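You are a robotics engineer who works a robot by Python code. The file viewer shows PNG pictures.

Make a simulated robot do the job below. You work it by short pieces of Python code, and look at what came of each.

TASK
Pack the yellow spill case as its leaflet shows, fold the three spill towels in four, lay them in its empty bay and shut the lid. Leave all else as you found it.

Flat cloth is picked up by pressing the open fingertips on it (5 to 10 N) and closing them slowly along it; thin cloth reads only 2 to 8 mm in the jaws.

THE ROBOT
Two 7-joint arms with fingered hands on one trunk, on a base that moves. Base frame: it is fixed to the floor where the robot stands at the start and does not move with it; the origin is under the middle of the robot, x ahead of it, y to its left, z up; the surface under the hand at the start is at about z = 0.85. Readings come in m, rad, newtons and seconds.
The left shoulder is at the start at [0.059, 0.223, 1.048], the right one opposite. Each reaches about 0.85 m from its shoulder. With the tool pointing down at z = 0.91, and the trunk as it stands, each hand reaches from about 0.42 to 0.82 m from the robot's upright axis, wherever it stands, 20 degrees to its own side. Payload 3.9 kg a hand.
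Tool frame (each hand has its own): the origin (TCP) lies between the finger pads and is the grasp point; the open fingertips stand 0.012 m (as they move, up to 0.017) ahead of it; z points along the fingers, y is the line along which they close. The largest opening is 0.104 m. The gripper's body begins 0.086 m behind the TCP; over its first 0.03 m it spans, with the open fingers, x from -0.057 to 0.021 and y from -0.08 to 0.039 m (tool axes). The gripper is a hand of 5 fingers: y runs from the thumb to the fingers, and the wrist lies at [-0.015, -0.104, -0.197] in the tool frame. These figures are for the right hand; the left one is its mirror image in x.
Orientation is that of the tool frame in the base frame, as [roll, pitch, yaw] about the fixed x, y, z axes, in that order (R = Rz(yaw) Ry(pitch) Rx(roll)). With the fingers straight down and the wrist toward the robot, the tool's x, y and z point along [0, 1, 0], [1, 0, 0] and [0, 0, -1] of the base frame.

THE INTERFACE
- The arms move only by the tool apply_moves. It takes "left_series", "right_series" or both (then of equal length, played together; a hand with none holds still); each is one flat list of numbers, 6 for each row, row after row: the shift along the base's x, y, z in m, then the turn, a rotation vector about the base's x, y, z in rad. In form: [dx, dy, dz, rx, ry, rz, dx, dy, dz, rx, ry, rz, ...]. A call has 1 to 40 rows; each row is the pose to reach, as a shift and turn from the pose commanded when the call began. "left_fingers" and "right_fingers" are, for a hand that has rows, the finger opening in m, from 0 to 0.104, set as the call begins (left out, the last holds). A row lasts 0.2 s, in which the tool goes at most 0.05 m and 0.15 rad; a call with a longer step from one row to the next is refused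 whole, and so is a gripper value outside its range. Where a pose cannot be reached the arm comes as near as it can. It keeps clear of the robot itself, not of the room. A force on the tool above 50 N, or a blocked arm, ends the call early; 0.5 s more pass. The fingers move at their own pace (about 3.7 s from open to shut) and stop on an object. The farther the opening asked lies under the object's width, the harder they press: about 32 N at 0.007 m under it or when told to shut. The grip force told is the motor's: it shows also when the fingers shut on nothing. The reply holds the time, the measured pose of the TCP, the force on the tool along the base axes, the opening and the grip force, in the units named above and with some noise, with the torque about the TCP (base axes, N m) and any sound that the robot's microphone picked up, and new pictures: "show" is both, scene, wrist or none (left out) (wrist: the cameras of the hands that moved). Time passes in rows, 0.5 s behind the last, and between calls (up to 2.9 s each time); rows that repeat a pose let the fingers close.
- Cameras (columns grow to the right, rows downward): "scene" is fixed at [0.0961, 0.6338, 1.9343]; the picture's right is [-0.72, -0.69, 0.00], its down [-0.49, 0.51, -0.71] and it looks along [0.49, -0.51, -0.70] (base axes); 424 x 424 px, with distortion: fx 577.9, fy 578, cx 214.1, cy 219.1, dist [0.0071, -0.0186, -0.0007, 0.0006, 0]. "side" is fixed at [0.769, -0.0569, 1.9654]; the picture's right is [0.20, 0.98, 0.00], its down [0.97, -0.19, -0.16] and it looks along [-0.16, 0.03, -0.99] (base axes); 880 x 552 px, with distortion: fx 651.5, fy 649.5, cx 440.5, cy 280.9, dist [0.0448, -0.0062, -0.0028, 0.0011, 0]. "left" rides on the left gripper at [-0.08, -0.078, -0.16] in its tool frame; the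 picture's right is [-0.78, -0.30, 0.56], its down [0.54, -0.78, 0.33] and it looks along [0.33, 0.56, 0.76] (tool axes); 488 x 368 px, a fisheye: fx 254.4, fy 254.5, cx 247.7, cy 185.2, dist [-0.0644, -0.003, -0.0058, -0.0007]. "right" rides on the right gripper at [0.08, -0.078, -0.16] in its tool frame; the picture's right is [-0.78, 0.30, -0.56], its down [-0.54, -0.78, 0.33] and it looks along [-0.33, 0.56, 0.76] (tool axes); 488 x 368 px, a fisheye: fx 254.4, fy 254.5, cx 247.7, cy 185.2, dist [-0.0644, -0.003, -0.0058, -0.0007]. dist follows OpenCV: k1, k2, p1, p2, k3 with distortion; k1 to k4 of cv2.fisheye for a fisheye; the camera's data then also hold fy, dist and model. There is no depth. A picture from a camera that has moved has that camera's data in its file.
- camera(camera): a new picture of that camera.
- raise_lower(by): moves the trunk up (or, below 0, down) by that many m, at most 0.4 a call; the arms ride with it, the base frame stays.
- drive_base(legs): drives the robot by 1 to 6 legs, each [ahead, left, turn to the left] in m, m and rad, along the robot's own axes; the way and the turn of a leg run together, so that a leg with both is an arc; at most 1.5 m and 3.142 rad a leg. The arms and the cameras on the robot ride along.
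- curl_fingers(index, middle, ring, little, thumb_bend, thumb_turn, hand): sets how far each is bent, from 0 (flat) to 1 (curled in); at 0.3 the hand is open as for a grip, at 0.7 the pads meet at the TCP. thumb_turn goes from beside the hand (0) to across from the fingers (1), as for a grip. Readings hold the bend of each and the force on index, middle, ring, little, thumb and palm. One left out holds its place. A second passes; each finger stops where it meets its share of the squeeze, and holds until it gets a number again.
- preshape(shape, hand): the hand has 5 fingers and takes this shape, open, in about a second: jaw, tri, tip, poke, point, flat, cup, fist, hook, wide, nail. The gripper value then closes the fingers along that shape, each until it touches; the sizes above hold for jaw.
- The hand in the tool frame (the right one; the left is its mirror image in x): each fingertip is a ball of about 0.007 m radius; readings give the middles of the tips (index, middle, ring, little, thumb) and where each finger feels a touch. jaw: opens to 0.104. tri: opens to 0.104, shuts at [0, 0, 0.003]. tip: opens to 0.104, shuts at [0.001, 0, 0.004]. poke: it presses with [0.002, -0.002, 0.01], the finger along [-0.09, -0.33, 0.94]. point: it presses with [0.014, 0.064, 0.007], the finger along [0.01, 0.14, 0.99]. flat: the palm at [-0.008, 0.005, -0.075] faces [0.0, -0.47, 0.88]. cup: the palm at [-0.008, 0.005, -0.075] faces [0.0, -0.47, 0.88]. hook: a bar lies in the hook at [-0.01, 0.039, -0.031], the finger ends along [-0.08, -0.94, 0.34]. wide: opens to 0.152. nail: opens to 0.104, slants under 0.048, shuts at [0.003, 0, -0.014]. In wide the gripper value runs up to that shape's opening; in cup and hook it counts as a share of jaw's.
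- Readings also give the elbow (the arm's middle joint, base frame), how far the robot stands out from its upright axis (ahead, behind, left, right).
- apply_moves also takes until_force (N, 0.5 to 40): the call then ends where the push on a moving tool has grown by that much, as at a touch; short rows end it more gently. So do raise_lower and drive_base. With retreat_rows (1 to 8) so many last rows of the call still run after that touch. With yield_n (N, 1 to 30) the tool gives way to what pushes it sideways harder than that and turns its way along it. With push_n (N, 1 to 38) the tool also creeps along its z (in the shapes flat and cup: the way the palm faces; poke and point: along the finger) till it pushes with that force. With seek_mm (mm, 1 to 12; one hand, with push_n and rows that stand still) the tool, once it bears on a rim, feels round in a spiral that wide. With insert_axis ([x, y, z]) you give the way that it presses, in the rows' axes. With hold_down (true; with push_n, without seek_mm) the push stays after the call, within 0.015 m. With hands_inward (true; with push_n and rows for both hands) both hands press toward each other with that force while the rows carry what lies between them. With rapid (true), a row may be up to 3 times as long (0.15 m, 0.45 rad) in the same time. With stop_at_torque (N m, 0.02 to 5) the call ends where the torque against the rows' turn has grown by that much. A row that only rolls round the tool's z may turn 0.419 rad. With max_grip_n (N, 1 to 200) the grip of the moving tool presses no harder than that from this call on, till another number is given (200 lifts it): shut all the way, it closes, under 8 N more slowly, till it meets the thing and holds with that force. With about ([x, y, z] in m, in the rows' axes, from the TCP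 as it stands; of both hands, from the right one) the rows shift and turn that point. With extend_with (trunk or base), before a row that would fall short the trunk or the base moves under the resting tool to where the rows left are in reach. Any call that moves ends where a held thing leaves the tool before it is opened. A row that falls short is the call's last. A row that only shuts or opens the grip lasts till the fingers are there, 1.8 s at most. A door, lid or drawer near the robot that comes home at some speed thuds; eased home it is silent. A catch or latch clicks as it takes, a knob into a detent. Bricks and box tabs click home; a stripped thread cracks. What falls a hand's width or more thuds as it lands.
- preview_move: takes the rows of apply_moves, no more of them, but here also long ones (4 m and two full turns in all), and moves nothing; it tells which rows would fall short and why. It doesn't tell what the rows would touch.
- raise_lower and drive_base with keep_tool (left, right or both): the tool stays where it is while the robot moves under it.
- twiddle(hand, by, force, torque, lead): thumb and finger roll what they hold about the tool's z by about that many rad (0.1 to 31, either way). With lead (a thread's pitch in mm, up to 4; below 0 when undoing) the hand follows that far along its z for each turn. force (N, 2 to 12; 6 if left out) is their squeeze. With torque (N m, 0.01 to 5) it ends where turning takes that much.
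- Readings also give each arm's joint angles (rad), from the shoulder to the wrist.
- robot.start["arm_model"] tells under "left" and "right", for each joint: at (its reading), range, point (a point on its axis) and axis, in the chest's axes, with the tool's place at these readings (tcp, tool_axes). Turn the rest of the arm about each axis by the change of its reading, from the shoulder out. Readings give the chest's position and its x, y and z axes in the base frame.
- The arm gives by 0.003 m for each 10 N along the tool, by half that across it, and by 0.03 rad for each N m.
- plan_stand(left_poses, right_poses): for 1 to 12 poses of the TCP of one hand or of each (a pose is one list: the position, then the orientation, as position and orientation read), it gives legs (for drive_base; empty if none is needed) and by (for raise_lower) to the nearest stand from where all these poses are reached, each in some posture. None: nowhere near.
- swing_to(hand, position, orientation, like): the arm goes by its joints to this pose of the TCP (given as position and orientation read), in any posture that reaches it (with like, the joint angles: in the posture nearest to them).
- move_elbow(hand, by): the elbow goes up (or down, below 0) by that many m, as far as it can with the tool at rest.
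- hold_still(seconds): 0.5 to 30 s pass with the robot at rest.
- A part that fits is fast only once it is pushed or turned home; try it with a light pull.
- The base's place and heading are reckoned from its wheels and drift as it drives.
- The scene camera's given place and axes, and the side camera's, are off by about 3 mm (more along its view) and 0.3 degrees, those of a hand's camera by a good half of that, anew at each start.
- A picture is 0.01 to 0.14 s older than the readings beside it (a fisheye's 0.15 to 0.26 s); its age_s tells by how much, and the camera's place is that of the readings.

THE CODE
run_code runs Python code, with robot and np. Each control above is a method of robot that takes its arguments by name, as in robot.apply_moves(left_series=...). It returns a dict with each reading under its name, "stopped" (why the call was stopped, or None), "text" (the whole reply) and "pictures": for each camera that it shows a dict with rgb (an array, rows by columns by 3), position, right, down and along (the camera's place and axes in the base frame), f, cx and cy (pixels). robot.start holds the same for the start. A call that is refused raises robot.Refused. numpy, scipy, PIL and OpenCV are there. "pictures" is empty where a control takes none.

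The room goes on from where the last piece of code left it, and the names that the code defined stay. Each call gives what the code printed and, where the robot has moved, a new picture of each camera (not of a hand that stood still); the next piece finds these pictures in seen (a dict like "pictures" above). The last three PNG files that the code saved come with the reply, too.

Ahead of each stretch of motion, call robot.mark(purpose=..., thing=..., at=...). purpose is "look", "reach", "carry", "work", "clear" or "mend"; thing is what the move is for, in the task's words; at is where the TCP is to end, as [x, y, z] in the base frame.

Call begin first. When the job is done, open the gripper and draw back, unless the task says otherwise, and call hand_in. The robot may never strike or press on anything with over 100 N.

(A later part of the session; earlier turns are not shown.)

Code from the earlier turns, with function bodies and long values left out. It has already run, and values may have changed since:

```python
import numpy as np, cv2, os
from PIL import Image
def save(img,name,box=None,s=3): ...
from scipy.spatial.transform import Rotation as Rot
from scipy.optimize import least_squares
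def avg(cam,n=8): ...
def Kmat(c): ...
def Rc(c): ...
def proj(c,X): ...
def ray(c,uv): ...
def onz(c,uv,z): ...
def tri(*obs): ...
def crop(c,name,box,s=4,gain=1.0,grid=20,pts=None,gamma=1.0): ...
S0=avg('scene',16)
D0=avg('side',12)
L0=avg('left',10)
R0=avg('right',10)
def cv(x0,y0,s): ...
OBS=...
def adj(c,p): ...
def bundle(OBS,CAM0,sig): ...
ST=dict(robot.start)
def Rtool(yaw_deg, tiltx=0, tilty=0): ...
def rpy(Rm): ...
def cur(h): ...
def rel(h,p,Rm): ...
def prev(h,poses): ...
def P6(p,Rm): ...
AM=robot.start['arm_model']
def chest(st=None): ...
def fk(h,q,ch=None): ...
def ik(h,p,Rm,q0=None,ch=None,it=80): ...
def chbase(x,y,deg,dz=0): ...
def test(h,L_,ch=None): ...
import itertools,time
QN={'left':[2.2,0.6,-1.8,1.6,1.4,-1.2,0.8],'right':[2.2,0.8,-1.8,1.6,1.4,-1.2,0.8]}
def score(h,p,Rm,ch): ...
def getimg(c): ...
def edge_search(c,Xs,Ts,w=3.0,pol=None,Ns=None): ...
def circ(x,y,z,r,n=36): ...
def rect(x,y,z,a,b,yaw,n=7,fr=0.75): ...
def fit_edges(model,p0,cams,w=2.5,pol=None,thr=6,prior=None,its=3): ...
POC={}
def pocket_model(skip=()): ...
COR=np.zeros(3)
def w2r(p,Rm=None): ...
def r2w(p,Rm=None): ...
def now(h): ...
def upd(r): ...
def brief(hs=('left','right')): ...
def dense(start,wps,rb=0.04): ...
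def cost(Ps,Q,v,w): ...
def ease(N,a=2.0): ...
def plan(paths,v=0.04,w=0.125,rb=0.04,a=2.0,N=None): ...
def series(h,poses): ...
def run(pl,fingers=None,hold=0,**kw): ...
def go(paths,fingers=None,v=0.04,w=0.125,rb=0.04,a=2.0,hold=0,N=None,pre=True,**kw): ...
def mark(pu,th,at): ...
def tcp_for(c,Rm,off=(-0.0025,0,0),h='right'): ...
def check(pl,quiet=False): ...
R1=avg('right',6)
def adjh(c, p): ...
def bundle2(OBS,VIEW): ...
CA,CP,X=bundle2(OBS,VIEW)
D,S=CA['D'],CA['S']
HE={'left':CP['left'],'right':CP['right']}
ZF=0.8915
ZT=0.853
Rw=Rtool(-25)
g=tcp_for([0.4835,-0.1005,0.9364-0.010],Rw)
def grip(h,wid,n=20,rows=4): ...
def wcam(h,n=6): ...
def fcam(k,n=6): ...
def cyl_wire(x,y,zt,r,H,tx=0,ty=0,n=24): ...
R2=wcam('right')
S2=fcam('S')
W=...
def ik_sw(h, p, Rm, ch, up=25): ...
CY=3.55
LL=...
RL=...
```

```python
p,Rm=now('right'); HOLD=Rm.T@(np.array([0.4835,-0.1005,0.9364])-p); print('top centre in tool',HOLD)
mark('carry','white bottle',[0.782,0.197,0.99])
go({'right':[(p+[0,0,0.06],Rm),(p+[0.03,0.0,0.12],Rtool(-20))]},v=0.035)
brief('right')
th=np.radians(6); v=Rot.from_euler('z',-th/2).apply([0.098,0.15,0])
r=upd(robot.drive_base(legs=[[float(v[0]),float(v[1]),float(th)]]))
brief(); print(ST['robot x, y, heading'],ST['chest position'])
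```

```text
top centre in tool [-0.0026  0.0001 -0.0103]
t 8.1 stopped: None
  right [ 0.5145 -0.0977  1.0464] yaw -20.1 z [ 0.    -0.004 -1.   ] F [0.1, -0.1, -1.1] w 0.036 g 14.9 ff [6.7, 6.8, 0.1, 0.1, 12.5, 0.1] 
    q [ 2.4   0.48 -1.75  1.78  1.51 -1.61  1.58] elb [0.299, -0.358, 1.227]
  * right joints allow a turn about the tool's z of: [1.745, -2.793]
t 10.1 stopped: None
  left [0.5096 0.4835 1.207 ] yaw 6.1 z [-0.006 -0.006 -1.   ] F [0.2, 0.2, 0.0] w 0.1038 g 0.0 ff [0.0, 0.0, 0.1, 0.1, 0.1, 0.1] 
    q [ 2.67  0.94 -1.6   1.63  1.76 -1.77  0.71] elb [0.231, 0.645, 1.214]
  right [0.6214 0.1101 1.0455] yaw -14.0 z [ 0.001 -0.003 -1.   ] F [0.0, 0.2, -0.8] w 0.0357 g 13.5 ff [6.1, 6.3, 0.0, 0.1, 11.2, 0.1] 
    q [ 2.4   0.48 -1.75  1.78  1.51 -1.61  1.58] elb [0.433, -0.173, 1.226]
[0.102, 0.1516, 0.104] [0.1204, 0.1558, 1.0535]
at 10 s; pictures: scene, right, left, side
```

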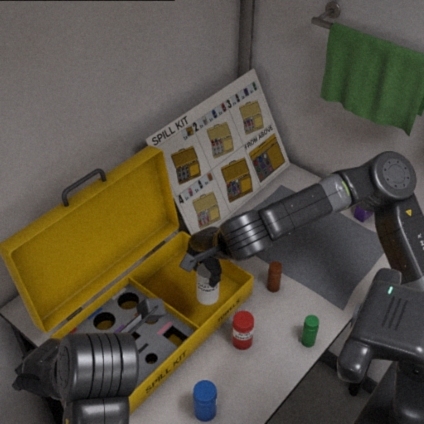

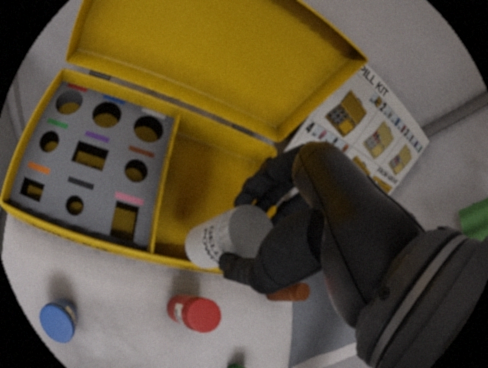

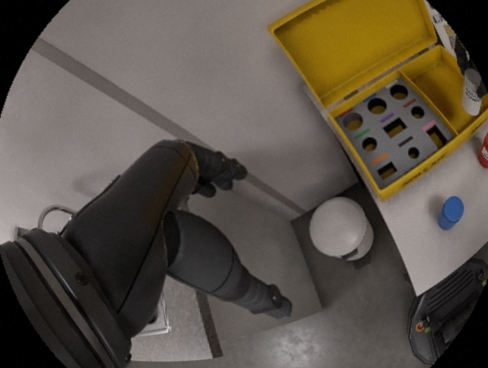

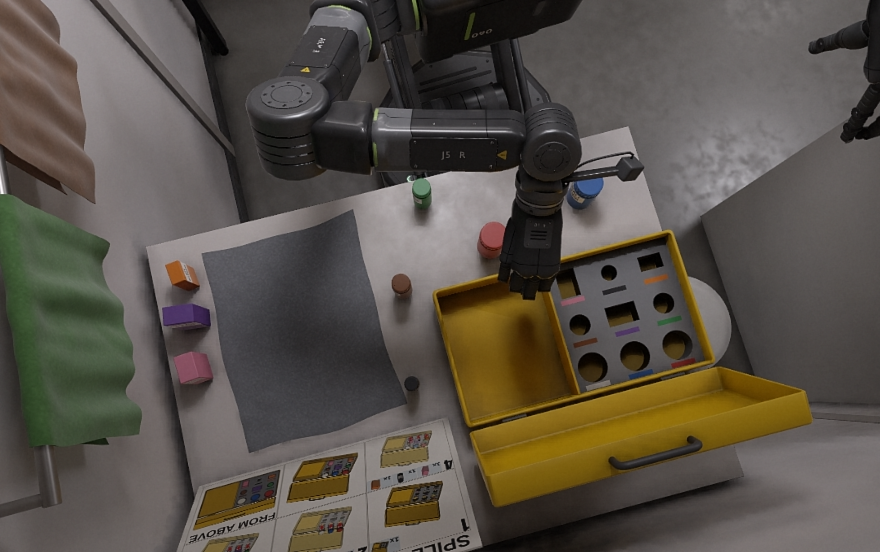

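```python
def shiftcam(c,q):
    # q: dx,dy,dz,rot about z through the camera
    o=dict(c); Rz=Rot.from_euler('z',q[3]).as_matrix(); o['position']=np.array(c['position'])+q[:3]
    for k in('right','down','along'): o[k]=Rz@c[k]
    return o
def reg(c,skip=(),w=4,show=None,prior=(0.004,0.004,0.003,0.005)):
    Xs,Ts,Ns=pocket_model(skip); q=np.zeros(4)
    for it,ww in enumerate((w,w,2,1.5)):
        e,n,m=edge_search(shiftcam(c,q),Xs,Ts,ww,[0.2,0.3,0.6],Ns); ok=m>5
        f=lambda q:np.r_[(((proj(shiftcam(c,q),Xs)-e)*n).sum(1))[ok],0.4*q/np.array(prior)]
        s=least_squares(f,q,loss='cauchy',f_scale=0.5,x_scale=0.001); q=s.x
    return q,round(float(np.median(np.abs(s.fun))),2),int(ok.sum())
R3=wcam('right'); L3=wcam('left'); S3=fcam('S')
print(reg(R3),reg(L3))
def cyl_sil(c,top,Rm,r,H,n=14):
    # silhouette points of a cylinder (axis Rm[:,2] up, top centre 'top') seen from camera c
    o=Rm.T@(np.array(c['position'])-top); a0=np.arctan2(o[1],o[0]); da=np.arccos(min(1,r/np.hypot(o[0],o[1])))
    Xs=[];Ts=[];Ns=[];K=[]
    def add(a,z,kind):
        N=np.array([np.cos(a),np.sin(a),0]); Xs.append(r*N+[0,0,z]); K.append(kind)
        Ts.append([0,0,1.] if kind==1 else [-N[1],N[0],0]); Ns.append(N)
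    for a in np.linspace(0,2*np.pi,28,endpoint=False): add(a0+a,0,0)
    for sg in(-1,1):
        for z in np.linspace(-0.03,-H+0.006,n): add(a0+sg*da,z,1)
    for a in np.linspace(-da*0.9,da*0.9,n): add(a0+a,-H,2)
    return top+np.array(Xs)@Rm.T,np.array(Ts)@Rm.T,np.array(Ns)@Rm.T
def fit_held(cams,top0,r,H,w=4,name='a.png',prior=(0.003,0.003,0.0015,0.05,0.05),thr=3):
    p0=np.r_[top0,0,0]; p=p0.copy()
    mod=lambda c,q:cyl_sil(c,q[:3],Rot.from_rotvec([q[3],q[4],0]).as_matrix(),r,H)
    for ww in(w,w*0.7,2,1.5):
        E=[edge_search(c,*mod(c,p)[:2],ww,None,mod(c,p)[2]) for c in cams]
        f=lambda q:np.concatenate([(((proj(c,mod(c,q)[0])-e)*n).sum(1))[m>thr] for c,(e,n,m) in zip(cams,E)]+[0.5*(q-p0)/np.array(prior)])
        s=least_squares(f,p,loss='cauchy',f_scale=0.5,x_scale=[1e-3]*3+[0.01]*2); p=s.x
    tiles=[]
    for c in cams:
        uv=proj(c,mod(c,p)[0]); m=((uv.min(0)+uv.max(0))/2).astype(int); hw=int(max(25,(uv.max(0)-uv.min(0)).max()/2+12))
        im=cv2.getRectSubPix(np.clip(getimg(c)*1.4,0,255).astype(np.uint8),(2*hw+1,2*hw+1),(float(m[0]),float(m[1]))); sc=600/(2*hw+1); im=cv2.resize(im,(600,600),interpolation=cv2.INTER_CUBIC)
        for u,v in uv: cv2.circle(im,(int((u-m[0]+hw+0.5)*sc),int((v-m[1]+hw+0.5)*sc)),2,(0,255,255),-1)
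        tiles.append(im)
    Image.fromarray(np.concatenate(tiles,1)).save(name)
    Rm=Rot.from_rotvec([p[3],p[4],0]).as_matrix()
    return p[:3],p[:3]-H*Rm[:,2],np.degrees(p[3:]),round(float(np.median(np.abs(s.fun))),2)
p,Rm=now('right'); top0=p+Rm@HOLD
print(top0,fit_held([R3],top0,0.0215,0.0834))
print(fit_held([S3,L3],top0,0.0215,0.0834,w=3,name='b.png'))
print(ST['right_fingertips'])
```

```text
(array([-0.0038, -0.0032,  0.0026, -0.0007]), 0.3, 245) (array([-0.0032, -0.0033,  0.0025, -0.0039]), 0.21, 245)
[0.6208 0.1076 1.0558] (array([0.6233, 0.1066, 1.0552]), array([0.6221, 0.1089, 0.9719]), array([1.6274, 0.8311]), 0.39)
(array([0.6203, 0.1066, 1.057 ]), array([0.6181, 0.1089, 0.9737]), array([1.5765, 1.5387]), 0.39)
[[0.0072, 0.0256, 0.0036], [-0.0112, 0.0281, 0.0043], [-0.0271, 0.0208, 0.0007], [-0.0415, 0.0224, -0.0119], [0.0001, -0.0254, 0.003]]
at 10 s; pictures: a.png, b.png
```

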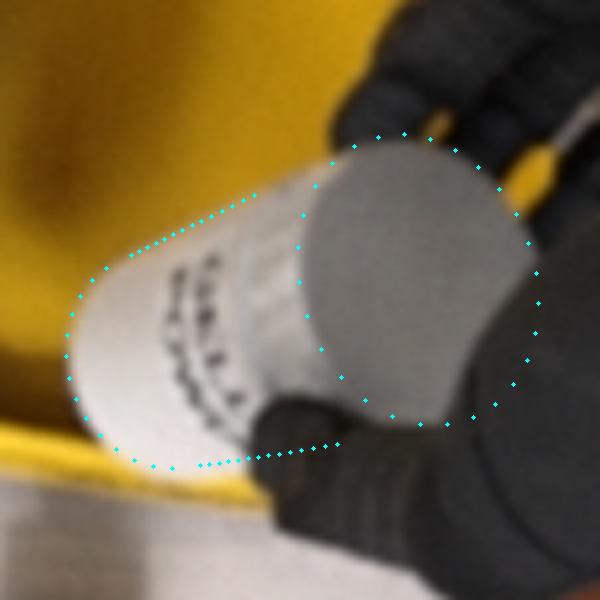

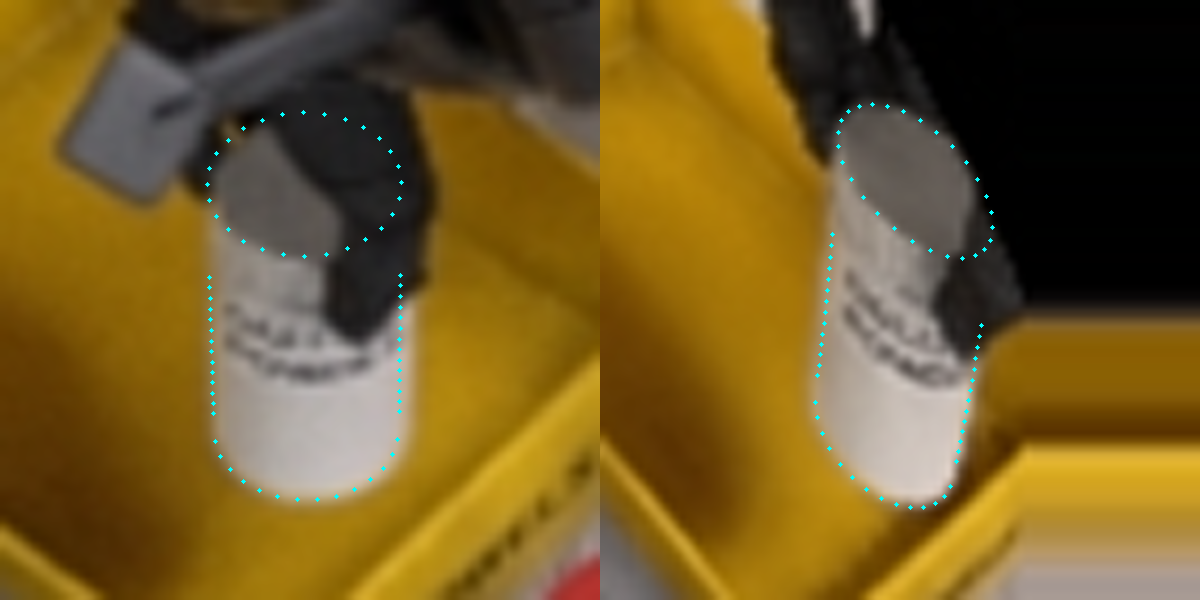

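```python
RAW={}   # name -> (type, raw camera, stand index)
def rawcam(h,n=6): return avg(h,n)
RAW['D']=('D',D0,0);RAW['S']=('S',S0,0);RAW['L']=('left',L0,0);RAW['R']=('right',R0,0);RAW['R1']=('right',R1,0)
RAW['R3']=('right',rawcam('right'),1);RAW['L3']=('left',rawcam('left'),1)
# undo adj for R2 to keep its raw pose
R2raw=adjh(R2,-HE['right']); RAW['R2']=('right',R2raw,0)
r4=cv(0,0,4)
for n,uv in {'red':(155,467),'brown':(908,457),'green':(586,1158),'black':(929,131)}.items(): OBS[n]['R2']=r4(*uv)
CORS={0:np.zeros(3),1:np.array([0.0035,0.0032,0.])}
def toworld(c,cor):
    o=dict(c); Rz=Rot.from_euler('z',cor[2]).as_matrix(); o['position']=Rz.T@(np.array(c['position'])-np.r_[cor[:2],0])
    for k in('right','down','along'): o[k]=Rz.T@np.array(c[k])
    return o
CAL={'D':CP['D'].copy(),'S':CP['S'].copy(),'left':HE['left'].copy(),'right':HE['right'].copy()}
EDG={}
def camof(k,cal=None,cors=None,dv=None):
    ty,c,st=RAW[k]; cal=cal or CAL; cors=cors or CORS
    p=cal[ty]+(dv if dv is not None else 0); c=adjh(c,p)
    return c if ty in'DS' else toworld(c,cors[st])
PN=list(POC)
def pmodel(POC_,z,db=0):
    o=[]
    for n in PN:
        p=POC_[n]; o.append(circ(p[0],p[1],z,p[2],28) if len(p)==3 else rect(p[0],p[1],z,*p[2:]))
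    return [np.concatenate([a[i] for a in o]) for i in range(3)]
def addedges(k,skip=()):
    c=camof(k); q=reg(c,skip)[0]; c=shiftcam(c,q); Xs,Ts,Ns=pmodel(POC,ZF)
    e,n,m=edge_search(c,Xs,Ts,1.6,[0.2,0.3,0.6],Ns); ok=(m>6)&~np.repeat([nm in skip for nm in PN],28)
    EDG[k]=(e,n,ok)
for k in('D','S','L','R','R3','L3'): addedges(k)
def globalfit():
    global ZF
    names=[n for n in OBS if not n.startswith('p')]; keys=['D','S','left','right']; vk=[k for k in RAW if RAW[k][0] not in'DS']; ek=list(EDG); sk=[s for s in CORS if s>0]
    x0=np.concatenate([CAL[k] for k in keys]+[np.zeros(6*len(vk))]+[CORS[s] for s in sk]+[POC[n] for n in PN]+[[ZF],np.zeros(len(ek))]+[X[n] for n in names])
    def un(x):
        i=0;cal={};dv={};cors={0:np.zeros(3)};P_={}
        for k in keys: cal[k]=x[i:i+6];i+=6
        for k in vk: dv[k]=x[i:i+6];i+=6
        for s in sk: cors[s]=x[i:i+3];i+=3
        for n in PN: m=len(POC[n]);P_[n]=x[i:i+m];i+=m
        z=x[i];i+=1; b=dict(zip(ek,x[i:i+len(ek)]*1000)); i+=len(ek)
        return cal,dv,cors,P_,z,b,x[i:].reshape(-1,3)
    rob=lambda e:np.sign(e)*np.sqrt(np.log1p(e**2))+1e-3*e
    def f(x):
        cal,dv,cors,P_,z,b,Xs=un(x); res=[]; PM=pmodel(P_,z)[0]
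        for k in RAW:
            c=camof(k,cal,cors,dv.get(k)); idx=[j for j,n in enumerate(names) if k in OBS[n]]
            if idx: res.append(rob(((proj(c,Xs[idx])-np.array([OBS[names[j]][k] for j in idx]))/0.35).ravel()))
            if k in EDG:
                e,n,ok=EDG[k]; res.append(0.5*rob((((proj(c,PM)-e)*n).sum(1)-b[k])[ok]/0.25))
        for k in keys: res.append(cal[k]/(np.array([.003,.003,.005,.004,.004,.004]) if k in'DS' else np.array([.0017,.0017,.003,.0025,.0025,.0025])))
        for k in vk: res.append(dv[k]/np.array([.0006]*3+[.0012]*3))
        for s in sk: res.append(cors[s]/0.02)
        return np.concatenate(res)
    s=least_squares(f,x0,x_scale=0.001,max_nfev=25)
    cal,dv,cors,P_,z,b,Xs=un(s.x); CAL.update(cal);CORS.update(cors);POC.update(P_);ZF=float(z);X.update(dict(zip(names,Xs)))
    HE['left'],HE['right']=CAL['left'],CAL['right']; CP['D'],CP['S']=CAL['D'],CAL['S']
    print('cal',cal,'\ndv',dv,'\ncors',cors,'ZF',z,'bias',{k:round(v,2) for k,v in b.items()}); print(POC); print({n:X[n] for n in names})
t0=time.time(); globalfit(); print(time.time()-t0)
COR=CORS[1].copy(); D=camof('D'); S=camof('S')
```

```text
cal {'D': array([-0.0001,  0.0008, -0.0023,  0.0007,  0.0009, -0.003 ]), 'S': array([ 0.0001,  0.001 , -0.0029, -0.0015,  0.0009, -0.0028]), 'left': array([0.0013, 0.0002, 0.0037, 0.0014, 0.0017, 0.0019]), 'right': array([ 0.0014,  0.0005, -0.0034,  0.0011,  0.0007,  0.0003])} 
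dv {'L': array([ 0.    , -0.    ,  0.0004, -0.0002, -0.0001,  0.    ]), 'R': array([ 0.0003,  0.0002,  0.    , -0.0006,  0.0003,  0.0005]), 'R1': array([-0.0002, -0.0001,  0.0005,  0.0005,  0.0002, -0.0004]), 'R3': array([-0.0001, -0.0003, -0.0001,  0.0005, -0.0004, -0.0001]), 'L3': array([ 0.0001,  0.    , -0.0003,  0.0005,  0.0004,  0.0004]), 'R2': array([ 0.0002,  0.0003, -0.0006, -0.0001,  0.0001,  0.0001])} 
cors {0: array([0., 0., 0.]), 1: array([0.0026, 0.0013, 0.0026])} ZF 0.8886624301320721 bias {'D': np.float64(-0.01), 'S': np.float64(0.21), 'L': np.float64(0.27), 'R': np.float64(0.58), 'R3': np.float64(0.36), 'L3': np.float64(0.22)}
{'white': array([0.7839, 0.195 , 0.0243]), 'blue': array([0.7792, 0.2669, 0.0242]), 'red': array([0.7748, 0.3389, 0.0244]), 'brown': array([0.7118, 0.1904, 0.0172]), 'green': array([0.7029, 0.3343, 0.0172]), 'black': array([0.6354, 0.2579, 0.0131]), 'purple': array([0.7073, 0.2623, 0.0328, 0.0508, 0.064 ]), 'pink': array([0.6398, 0.1859, 0.0473, 0.0331, 0.0608]), 'orange': array([0.6309, 0.3299, 0.0247, 0.0388, 0.0611])}
{'tw0': array([ 0.4319, -0.1477,  0.8519]), 'tw1': array([ 0.4608, -0.4188,  0.8525]), 'tw2': array([ 0.8114, -0.3878,  0.8508]), 'tabFL': array([0.3738, 0.3672, 0.8416]), 'tabFR': array([ 0.4315, -0.5111,  0.8518]), 'blue': array([0.4871, 0.2483, 0.9317]), 'red': array([0.5434, 0.076 , 0.9336]), 'green': array([ 0.4395, -0.0238,  0.9268]), 'white': array([ 0.4838, -0.1022,  0.934 ]), 'brown': array([ 0.5909, -0.0862,  0.9299]), 'black': array([ 0.7531, -0.0994,  0.9216]), 'leafTL': array([ 0.9675, -0.0425,  1.1152]), 'leafTR': array([ 0.9933, -0.4568,  1.1186])}
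7.795564889907837
at 10 s; pictures: none, as the robot has not moved
```

```python
ZT=0.850
def wcam(h,n=6): return toworld(adjh(avg(h,n),CAL[h]),COR)
def fcam(k,n=6): return adjh(avg({'D':'side','S':'scene'}[k],n),CAL[k])
R3=camof('R3'); L3=camof('L3'); S3=fcam('S')
p,Rm=now('right'); top0=p+Rm@np.array([-0.0026,0.0005,-0.008])
top,bot,tl,e=fit_held([R3,S3,L3],top0,0.0218,0.084,w=3); print(top0,top,bot,tl,e)
def held_in_tool(h,top,bot):
    p,Rm=now(h); return Rm.T@(bot-p),Rm.T@(top-bot)/np.linalg.norm(top-bot)
def pose_for(hb,ax,xyz,yaw,gain=1.0):
    Rm=Rtool(yaw); a=Rm@ax; Rm=Rot.from_rotvec(gain*np.cross(a,[0,0,1.])).as_matrix()@Rm
    return np.array(xyz)-Rm@hb,Rm
hb,ax=held_in_tool('right',top,bot); print(hb,ax)
pk=POC['white']
pe,Re=pose_for(hb,ax,[pk[0],pk[1],ZF+0.010],7)
mark('carry','white bottle',pe-[0,0,0.04])
go({'right':[(pe+[0,0,0.055],Re),(pe,Re)]},v=0.03,rb=0.045)
brief('right')
def look_held(h,r,H,pk,skip,cams=('S',)):
    c=wcam(h); q=reg(c,skip,w=3); print('cam reg',q); c=shiftcam(c,q[0])
    p,Rm=now(h); top0=p+Rm@(hb+H*ax)+q[0][:3]
    top,bot,tl,e=fit_held([c]+[fcam(k) for k in cams],top0,r,H,w=3); print('bottom',bot,'expected',p+Rm@hb,'off pocket',bot[:2]-pk[:2],'tilt',tl,e)
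    uv=proj(c,pocket_model()[0]); crop(c,'b.png',(60,80,340,368),4,1.3,0,pts=uv)
    return top,bot
top,bot=look_held('right',0.0218,0.084,pk,('white',))
```

```text
[0.619  0.1046 1.0535] [0.6177 0.1065 1.0589] [0.6168 0.1065 0.9749] [-0.0464  0.6141] 0.47
[-0.0011 -0.0021  0.0706] [ 0.0004  0.0118 -0.9999]
t 12.4 stopped: None
  right [0.7844 0.1947 0.9694] yaw 7.0 z [ 0.014 -0.    -1.   ] F [0.0, 0.0, -0.9] w 0.0365 g 15.2 ff [6.7, 7.1, 0.0, 0.1, 12.3, 0.0] 
    q [ 2.06  0.18 -1.76  1.07  1.39 -1.19  0.94] elb [0.494, -0.071, 1.147]
  * right joints allow a turn about the tool's z of: [0.873, -1.222]
cam reg (array([0.0017, 0.0031, 0.0001, 0.0021]), 0.3, 208)
bottom [0.7858 0.196  0.8976] expected [0.7834 0.1933 0.8987] off pocket [0.0019 0.001 ] tilt [-0.6032  0.3972] 0.44
at 12 s; pictures: scene, right, side, a.png, b.png
```

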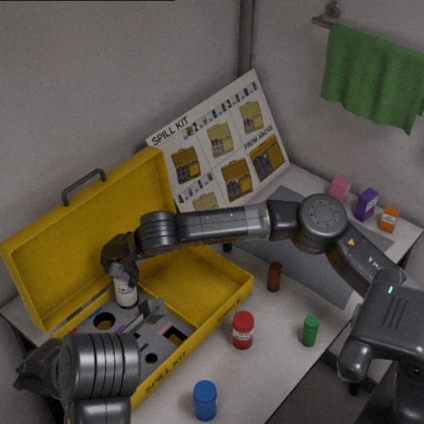

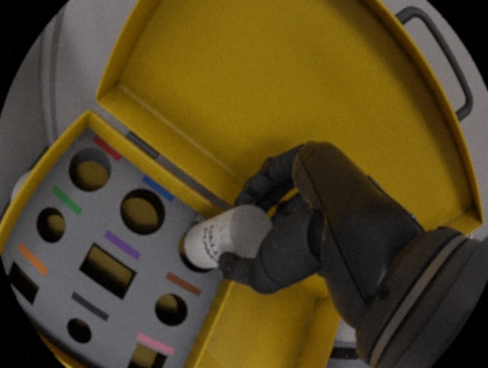

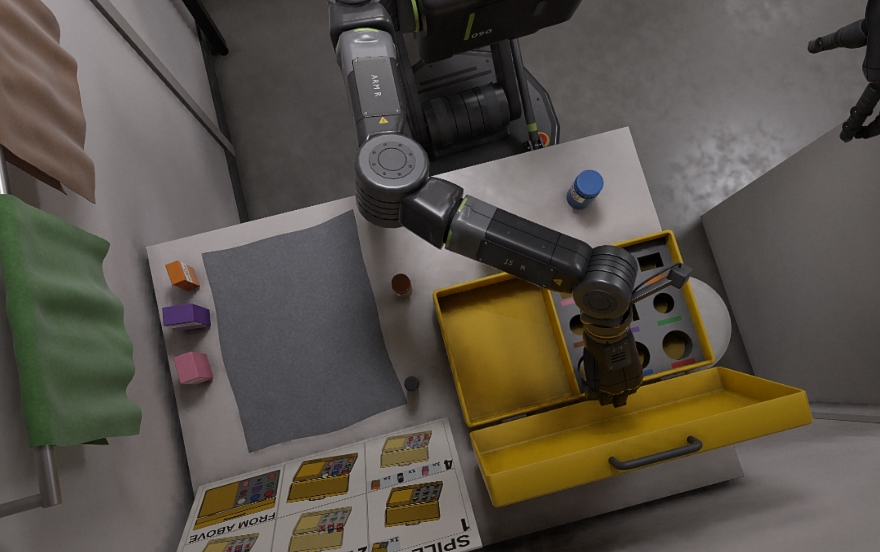

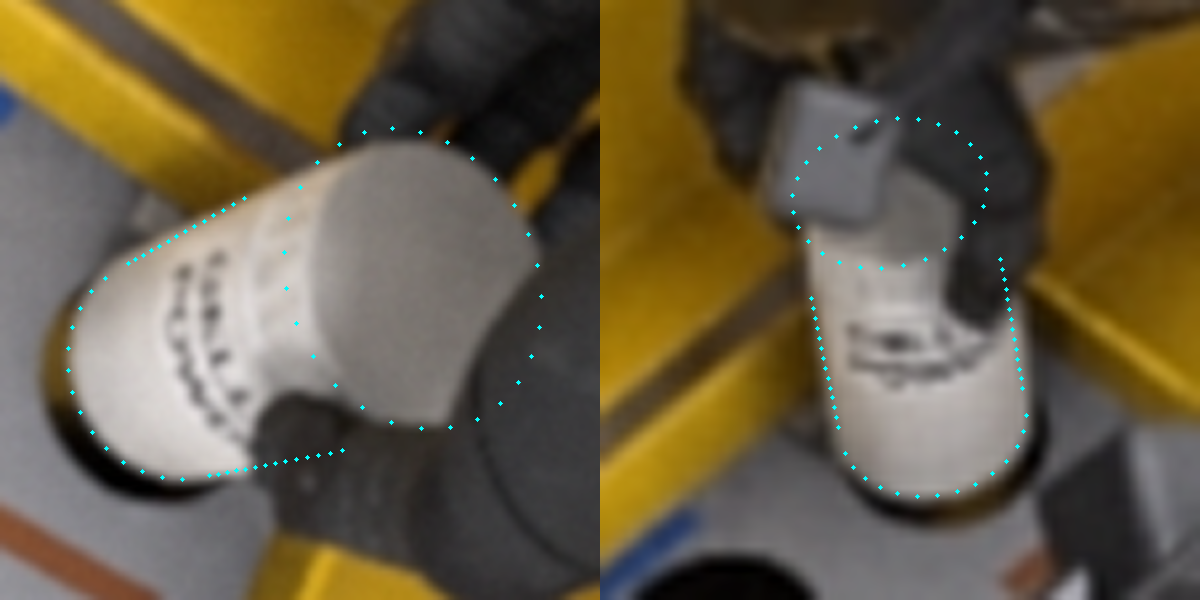

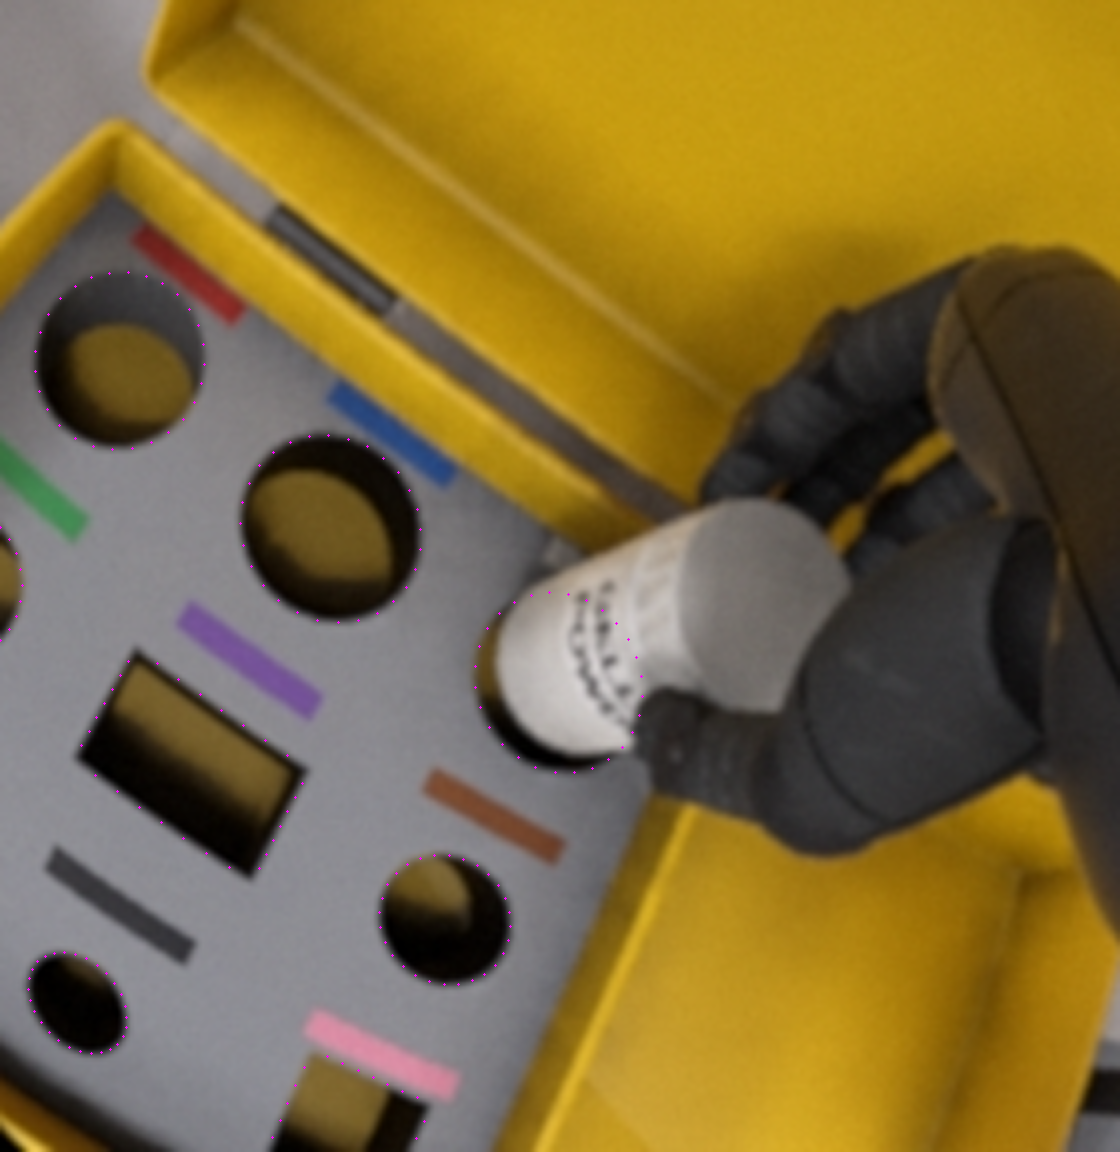

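```python
def insert(h,dxy,dz,F=5,Rm=None,v=0.005):
    p,R0_=now(h); Rm=R0_ if Rm is None else Rm
    n=int(np.ceil(abs(dz)/v)); poses=[(p+[dxy[0],dxy[1],-0.002],Rm)]+[(p+[dxy[0],dxy[1],-0.002+(dz+0.002)*(i+1)/n],Rm) for i in range(n)]
    run({h:poses},until_force=F); brief(h); print('went',now(h)[0]-p)
insert('right',(-0.0018,-0.0010),-0.047)
```

```text
t 15.1 stopped: stopped in row 11 (right hand): the force on the tool changed by as much as was asked; the commanded pose now lies on the row's line, as far along as the tool got
  right [0.7819 0.1943 0.9331] yaw 7.1 z [ 0.012  0.002 -1.   ] F [-0.7, 1.0, 0.4] w 0.0362 g 15.8 ff [6.9, 7.3, 0.1, 0.1, 13.7, 0.1] 
    q [ 2.02  0.2  -1.79  1.12  1.35 -1.14  1.  ] elb [0.497, -0.076, 1.133]
  * right joints allow a turn about the tool's z of: [1.047, -1.222]
  * stopped in row 11 (right hand): the force on the tool changed by as much as was asked; the commanded pose now lies on the row's line, as far along as the tool got
went [-0.0025 -0.0004 -0.0363]
at 15 s; pictures: scene, right, side
```

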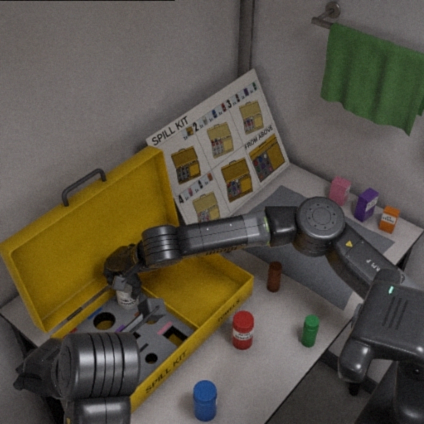

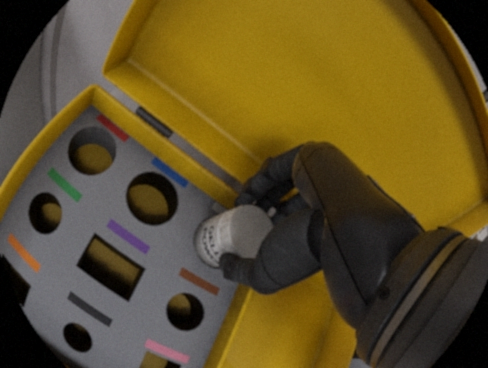

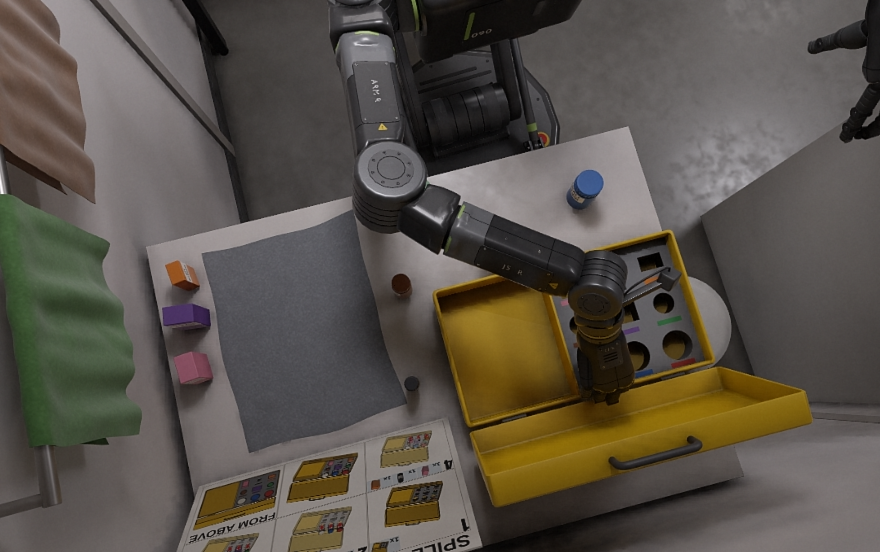

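```python
def release(h,wid,rows=2):
    return run({h:[now(h)]*rows},{h:wid})
p,Rm=now('right')
park=np.array([0.61,-0.135,1.02])
mark('clear','white bottle',p+[-0.02,0,0.06])
release('right',0.054)
go({'right':[(p+[0,0,0.035],Rm),(p+[-0.03,-0.02,0.07],Rm)]},v=0.025,a=1.5)
Rb=Rtool(-8); gb=tcp_for([*X['blue'][:2],X['blue'][2]-0.009],Rb,h='left')
mark('reach','blue bottle',gb)
go({'right':[(park,Rtool(25))],'left':[(gb+[0,0.01,0.13],Rb),(gb+[0,0,0.045],Rb)]},{'left':0.064,'right':0.05})
brief()
c=wcam('left'); print(reg(c,('white',)))
print(X['blue'],fit_held([c],X['blue'],0.0213,X['blue'][2]-ZT,prior=(0.003,0.003,0.001,0.001,0.001)))
```

```text
t 21.3 stopped: None
  left [0.4858 0.2438 0.9693] yaw -8.0 z [ 0.004  0.002 -1.   ] F [0.2, -0.2, 0.0] w 0.065 g 0.2 ff [0.0, 0.0, 0.1, 0.0, 0.1, 0.0] 
    q [ 2.35  0.61 -1.72  2.3   1.43 -1.32  1.5 ] elb [0.345, 0.574, 1.206]
  right [ 0.6099 -0.1357  1.0203] yaw 25.1 z [-0.008  0.004 -1.   ] F [0.2, 0.2, 0.1] w 0.0499 g 0.1 ff [0.1, 0.1, 0.0, 0.1, 0.0, 0.0] 
    q [ 2.28  1.3  -1.64  1.88  1.68 -1.34  0.28] elb [0.305, -0.363, 1.101]
  * left joints allow a turn about the tool's z of: [4.014, -2.443]
  * right joints allow a turn about the tool's z of: [2.793, -2.269]
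(array([ 0.0017,  0.0014, -0.0007,  0.0016]), 0.3, 139)
[0.4871 0.2483 0.9317] (array([0.4818, 0.2446, 0.9419]), array([0.4818, 0.2446, 0.8602]), array([-0.0062,  0.0017]), 0.24)
at 21 s; pictures: scene, right, left, side, a.png
```

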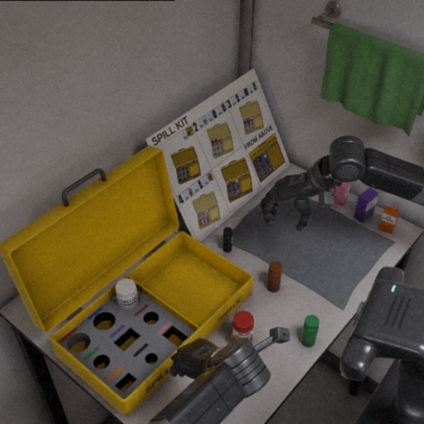

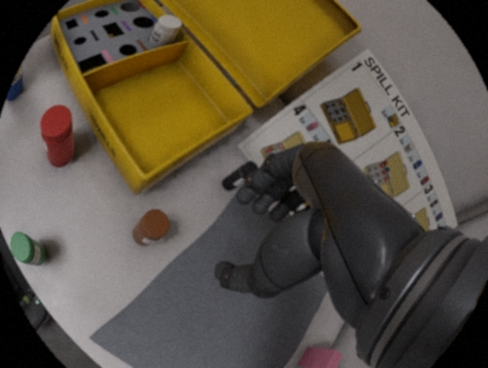

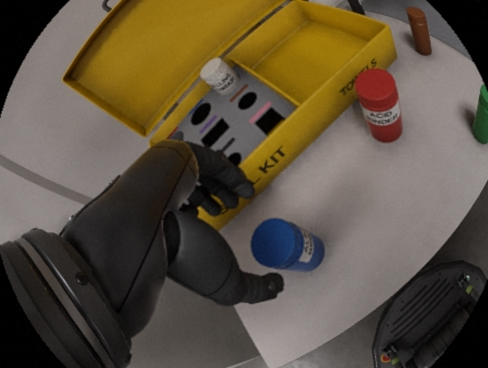

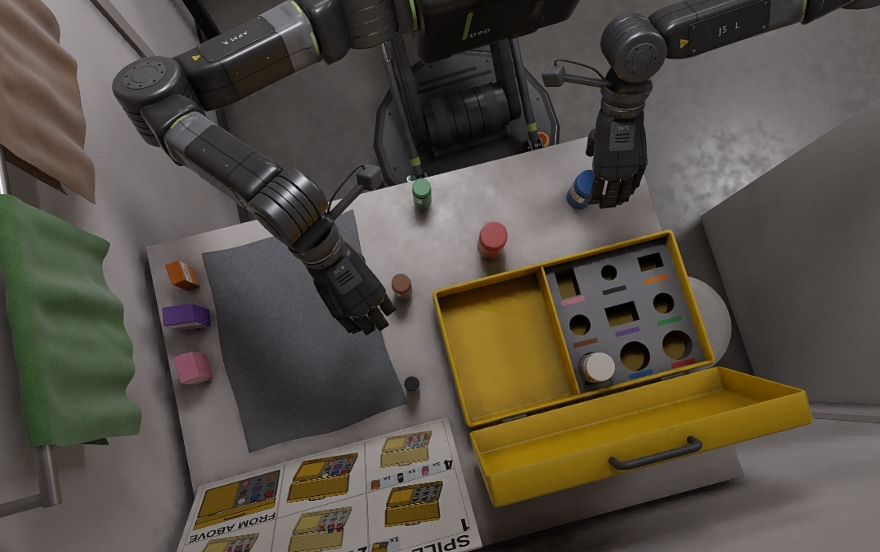

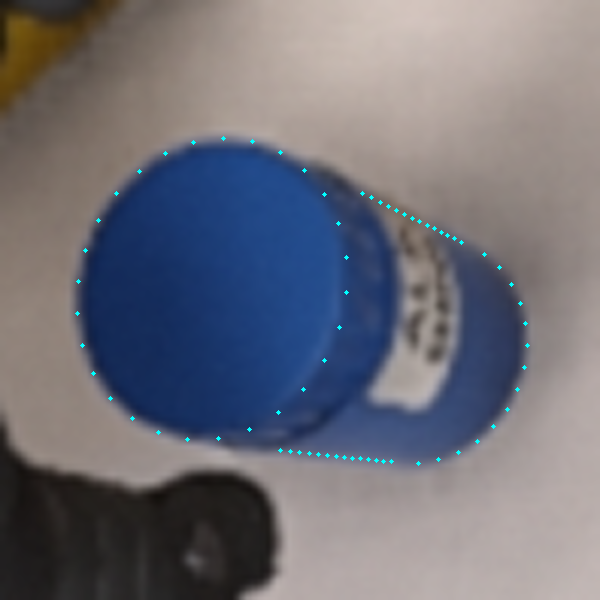

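```python
COR[:2]-=[0.0017,0.002]
def fit_stand(cams,x,y,zt,r,name='a.png',w=4):
    p0=np.array([x,y,zt,r]); p=p0.copy(); mod=lambda c,q:cyl_sil(c,q[:3],np.eye(3),q[3],q[2]-ZT)
    for ww in(w,w*0.7,2,1.5):
        E=[edge_search(c,*mod(c,p)[:2],ww,None,mod(c,p)[2]) for c in cams]
        f=lambda q:np.concatenate([(((proj(c,mod(c,q)[0])-e)*n).sum(1))[m>3] for c,(e,n,m) in zip(cams,E)]+[0.5*(q-p0)/np.array([.003,.003,.001,.001])])
        s=least_squares(f,p,loss='cauchy',f_scale=0.5,x_scale=1e-3); p=s.x
    tile(cams,[mod(c,p)[0] for c in cams],name); return p
def tile(cams,Ws,name):
    tiles=[]
    for c,W in zip(cams,Ws):
        uv=proj(c,W); m=((uv.min(0)+uv.max(0))/2).astype(int); hw=int(max(25,(uv.max(0)-uv.min(0)).max()/2+12))
        im=cv2.getRectSubPix(np.clip(getimg(c)*1.4,0,255).astype(np.uint8),(2*hw+1,2*hw+1),(float(m[0]),float(m[1]))); sc=500/(2*hw+1); im=cv2.resize(im,(500,500),interpolation=cv2.INTER_CUBIC)
        for u,v in uv: cv2.circle(im,(int((u-m[0]+hw+0.5)*sc),int((v-m[1]+hw+0.5)*sc)),2,(0,255,255),-1)
        tiles.append(im)
    Image.fromarray(np.concatenate(tiles,1)).save(name)
c=wcam('left'); cr=wcam('right')
B=fit_stand([c],*X['blue'][:2],0.934,0.0218); print('blue',B)
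print('red',fit_stand([c],*X['red'][:2],0.934,0.0218,'b.png'),fit_stand([cr],*X['red'][:2],0.934,0.0218,'b.png'),X['red'])
print('brown',fit_stand([cr],*X['brown'],0.015,'b.png'),X['brown'])
```

```text
blue [0.4873 0.2495 0.9329 0.0226]
red [0.543  0.0764 0.9341 0.022 ] [0.5436 0.0769 0.934  0.0217] [0.5434 0.076  0.9336]
brown [ 0.5911 -0.0872  0.9263  0.0157] [ 0.5909 -0.0862  0.9299]
at 21 s; pictures: a.png, b.png
```

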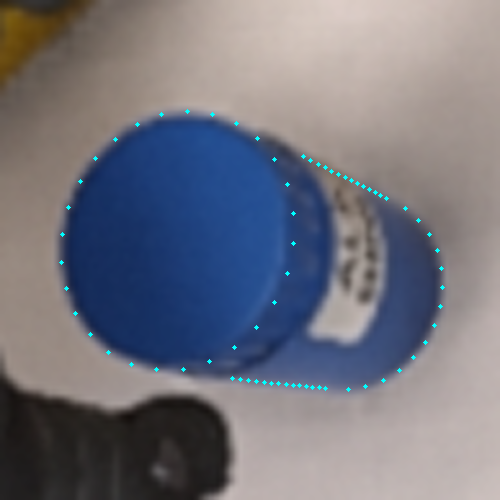

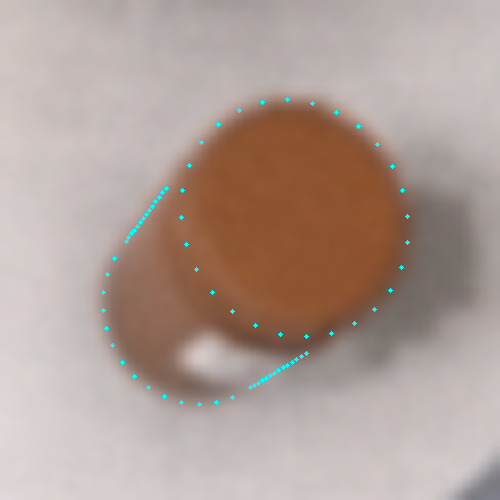

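```python
def pick_cyl(h,name,xy,zt,yaw,wid,depth=0.009,via=None,n=20):
    global hb,ax
    Rm=Rtool(yaw); g=tcp_for([xy[0],xy[1],zt-depth],Rm,h=h); mark('reach',name,g)
    go({h:(via or [])+[(g+[0,0,0.028],Rm,0.015),(g,Rm)]},v=0.02 if via is None else 0.035)
    grip(h,wid,n,4); brief(h)
    p,Rm=now(h); hb=Rm.T@(np.array([xy[0],xy[1],ZT])-p); ax=Rm.T@np.array([0,0,1.]); print('hb',hb,np.array(ST[h+'_fingertips'])[[0,1,4]].ravel())
def carry_to(h,name,pk,yaw,zc=0.06,via=None,gap=0.010):
    p,Rm=now(h); pe,Re=pose_for(hb,ax,[pk[0],pk[1],ZF+gap],yaw); mark('carry',name,pe-[0,0,0.04])
    up=pe[2]+zc
    go({h:[(np.r_[p[:2],up],Rm,0.05)]+(via or [])+[(np.r_[pe[:2],up],Re,0.04),(pe,Re)]},v=0.04)
    brief(h)
pick_cyl('left','blue bottle',(0.4872,0.2492),0.934,-8,0.033)
assert ST['left_gripper_width']>0.035 and ST['left_grasp_force']>8
pk=POC['blue']; carry_to('left','blue bottle',pk,2)
def look_held(h,r,H,pk,skip,cams=('S',)):
    c=wcam(h); q=reg(c,skip,w=3); print('cam reg',q); c=shiftcam(c,q[0])
    p,Rm=now(h); top0=p+Rm@(hb+H*ax)+q[0][:3]
    top,bot,tl,e=fit_held([c]+[fcam(k) for k in cams],top0,r,H,w=3,prior=(0.002,0.002,0.0005,0.04,0.04)); print('bottom',bot,'expected',p+Rm@hb,'off pocket',bot[:2]-pk[:2],'tilt',tl,e)
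    uv=proj(c,pocket_model()[0]); crop(c,'b.png',(60,80,340,368) if h=='right' else (150,80,430,368),3,1.3,0,pts=uv)
    return top,bot
top,bot=look_held('left',0.022,0.084,pk,('white','blue'))
```

```text
t 24.9 stopped: None
  left [0.4866 0.2468 0.9255] yaw -8.0 z [ 0.    -0.003 -1.   ] F [0.6, -0.2, 0.7] w 0.0354 g 11.0 ff [5.9, 3.6, 0.0, 0.1, 8.7, 0.0] 
    q [ 2.28  0.6  -1.8   2.35  1.28 -1.28  1.59] elb [0.358, 0.573, 1.188]
  * left joints allow a turn about the tool's z of: [4.189, -2.443]
hb [0.0027 0.0002 0.0755] [-0.0053  0.0247  0.0041  0.0111  0.0251  0.004  -0.0001 -0.0273  0.0028]
t 28.0 stopped: None
  left [0.7792 0.2646 0.9732] yaw 2.2 z [-0.002 -0.002 -1.   ] F [0.0, -0.2, -1.3] w 0.0345 g 7.9 ff [6.5, 3.9, 0.0, 0.1, 10.0, 0.0] 
    q [ 2.09  0.22 -1.8   1.08  1.47 -1.15  0.86] elb [0.432, 0.464, 1.154]
  * left joints allow a turn about the tool's z of: [1.047, -1.047]
cam reg (array([0.0007, 0.0024, 0.0007, 0.0014]), 0.1, 134)
bottom [0.777  0.2698 0.8982] expected [0.7792 0.2671 0.8977] off pocket [-0.0022  0.0029] tilt [0.352  0.7744] 0.42
at 28 s; pictures: scene, left, side, a.png, b.png
```

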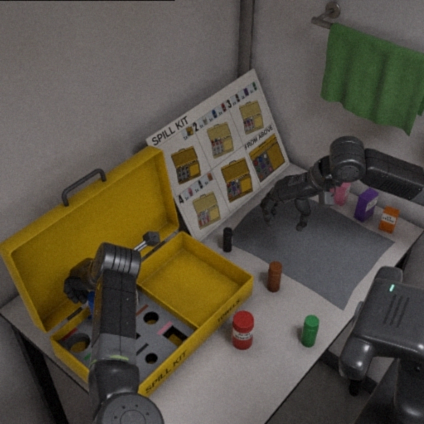

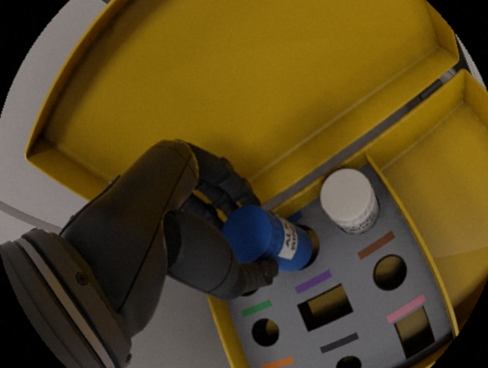

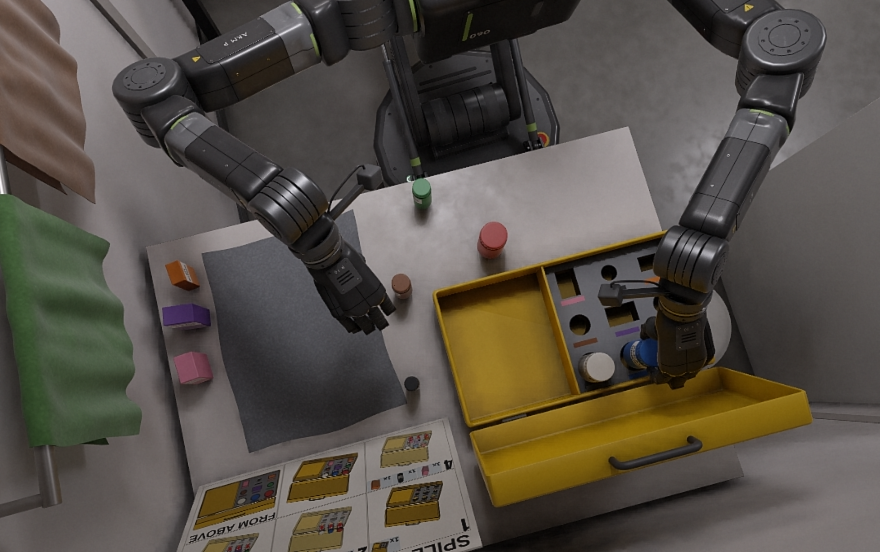

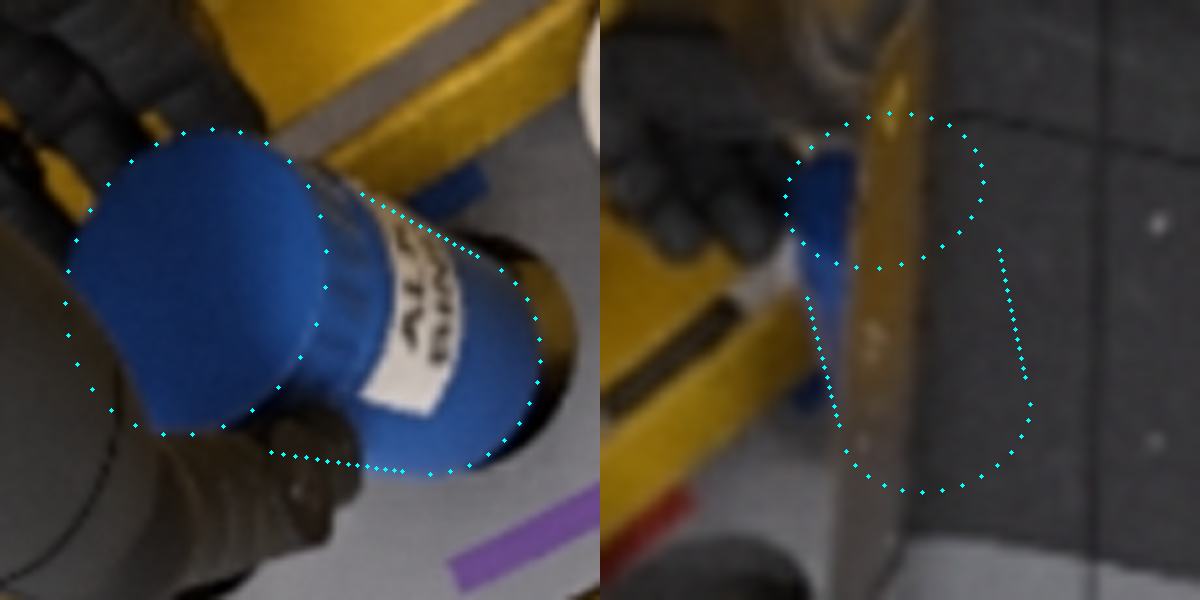

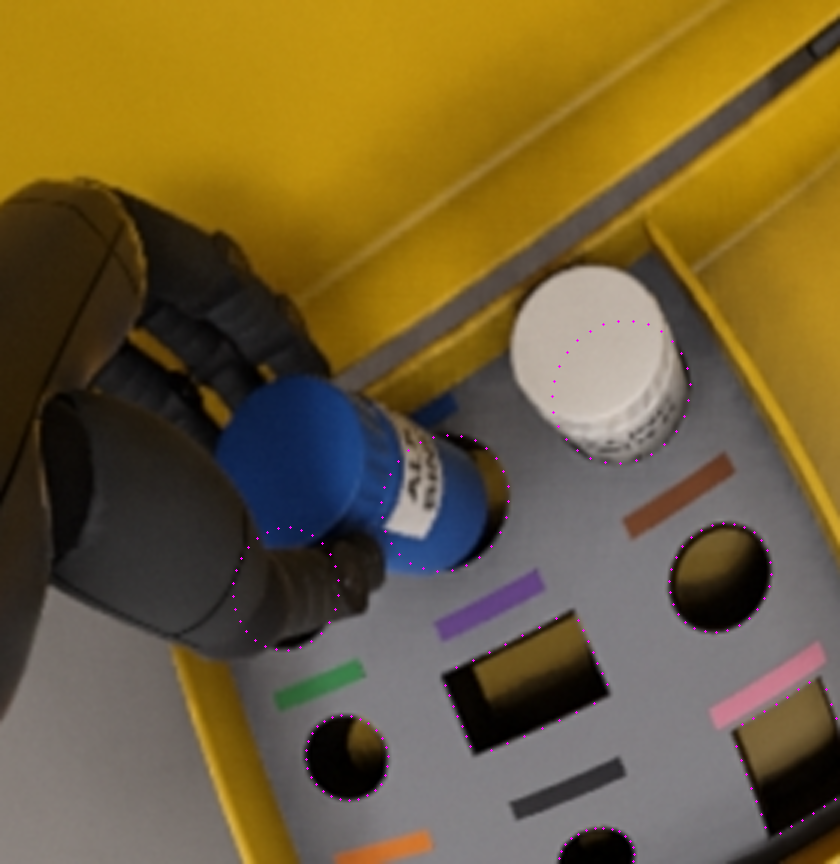

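```python
insert('left',(0.0021,-0.0028),-0.046)
```

```text
t 31.0 stopped: stopped in row 11 (left hand): the force on the tool changed by as much as was asked; the commanded pose now lies on the row's line, as far along as the tool got
  left [0.7816 0.2618 0.9317] yaw 2.2 z [-0.002 -0.002 -1.   ] F [0.2, -0.2, -0.6] w 0.036 g 12.5 ff [6.8, 4.5, 0.0, 0.0, 11.2, 0.1] 
    q [ 2.04  0.22 -1.84  1.11  1.43 -1.09  0.91] elb [0.438, 0.465, 1.137]
  * left joints allow a turn about the tool's z of: [1.222, -1.047]
  * stopped in row 11 (left hand): the force on the tool changed by as much as was asked; the commanded pose now lies on the row's line, as far along as the tool got
went [ 0.0024 -0.0028 -0.0415]
at 31 s; pictures: scene, left, side
```

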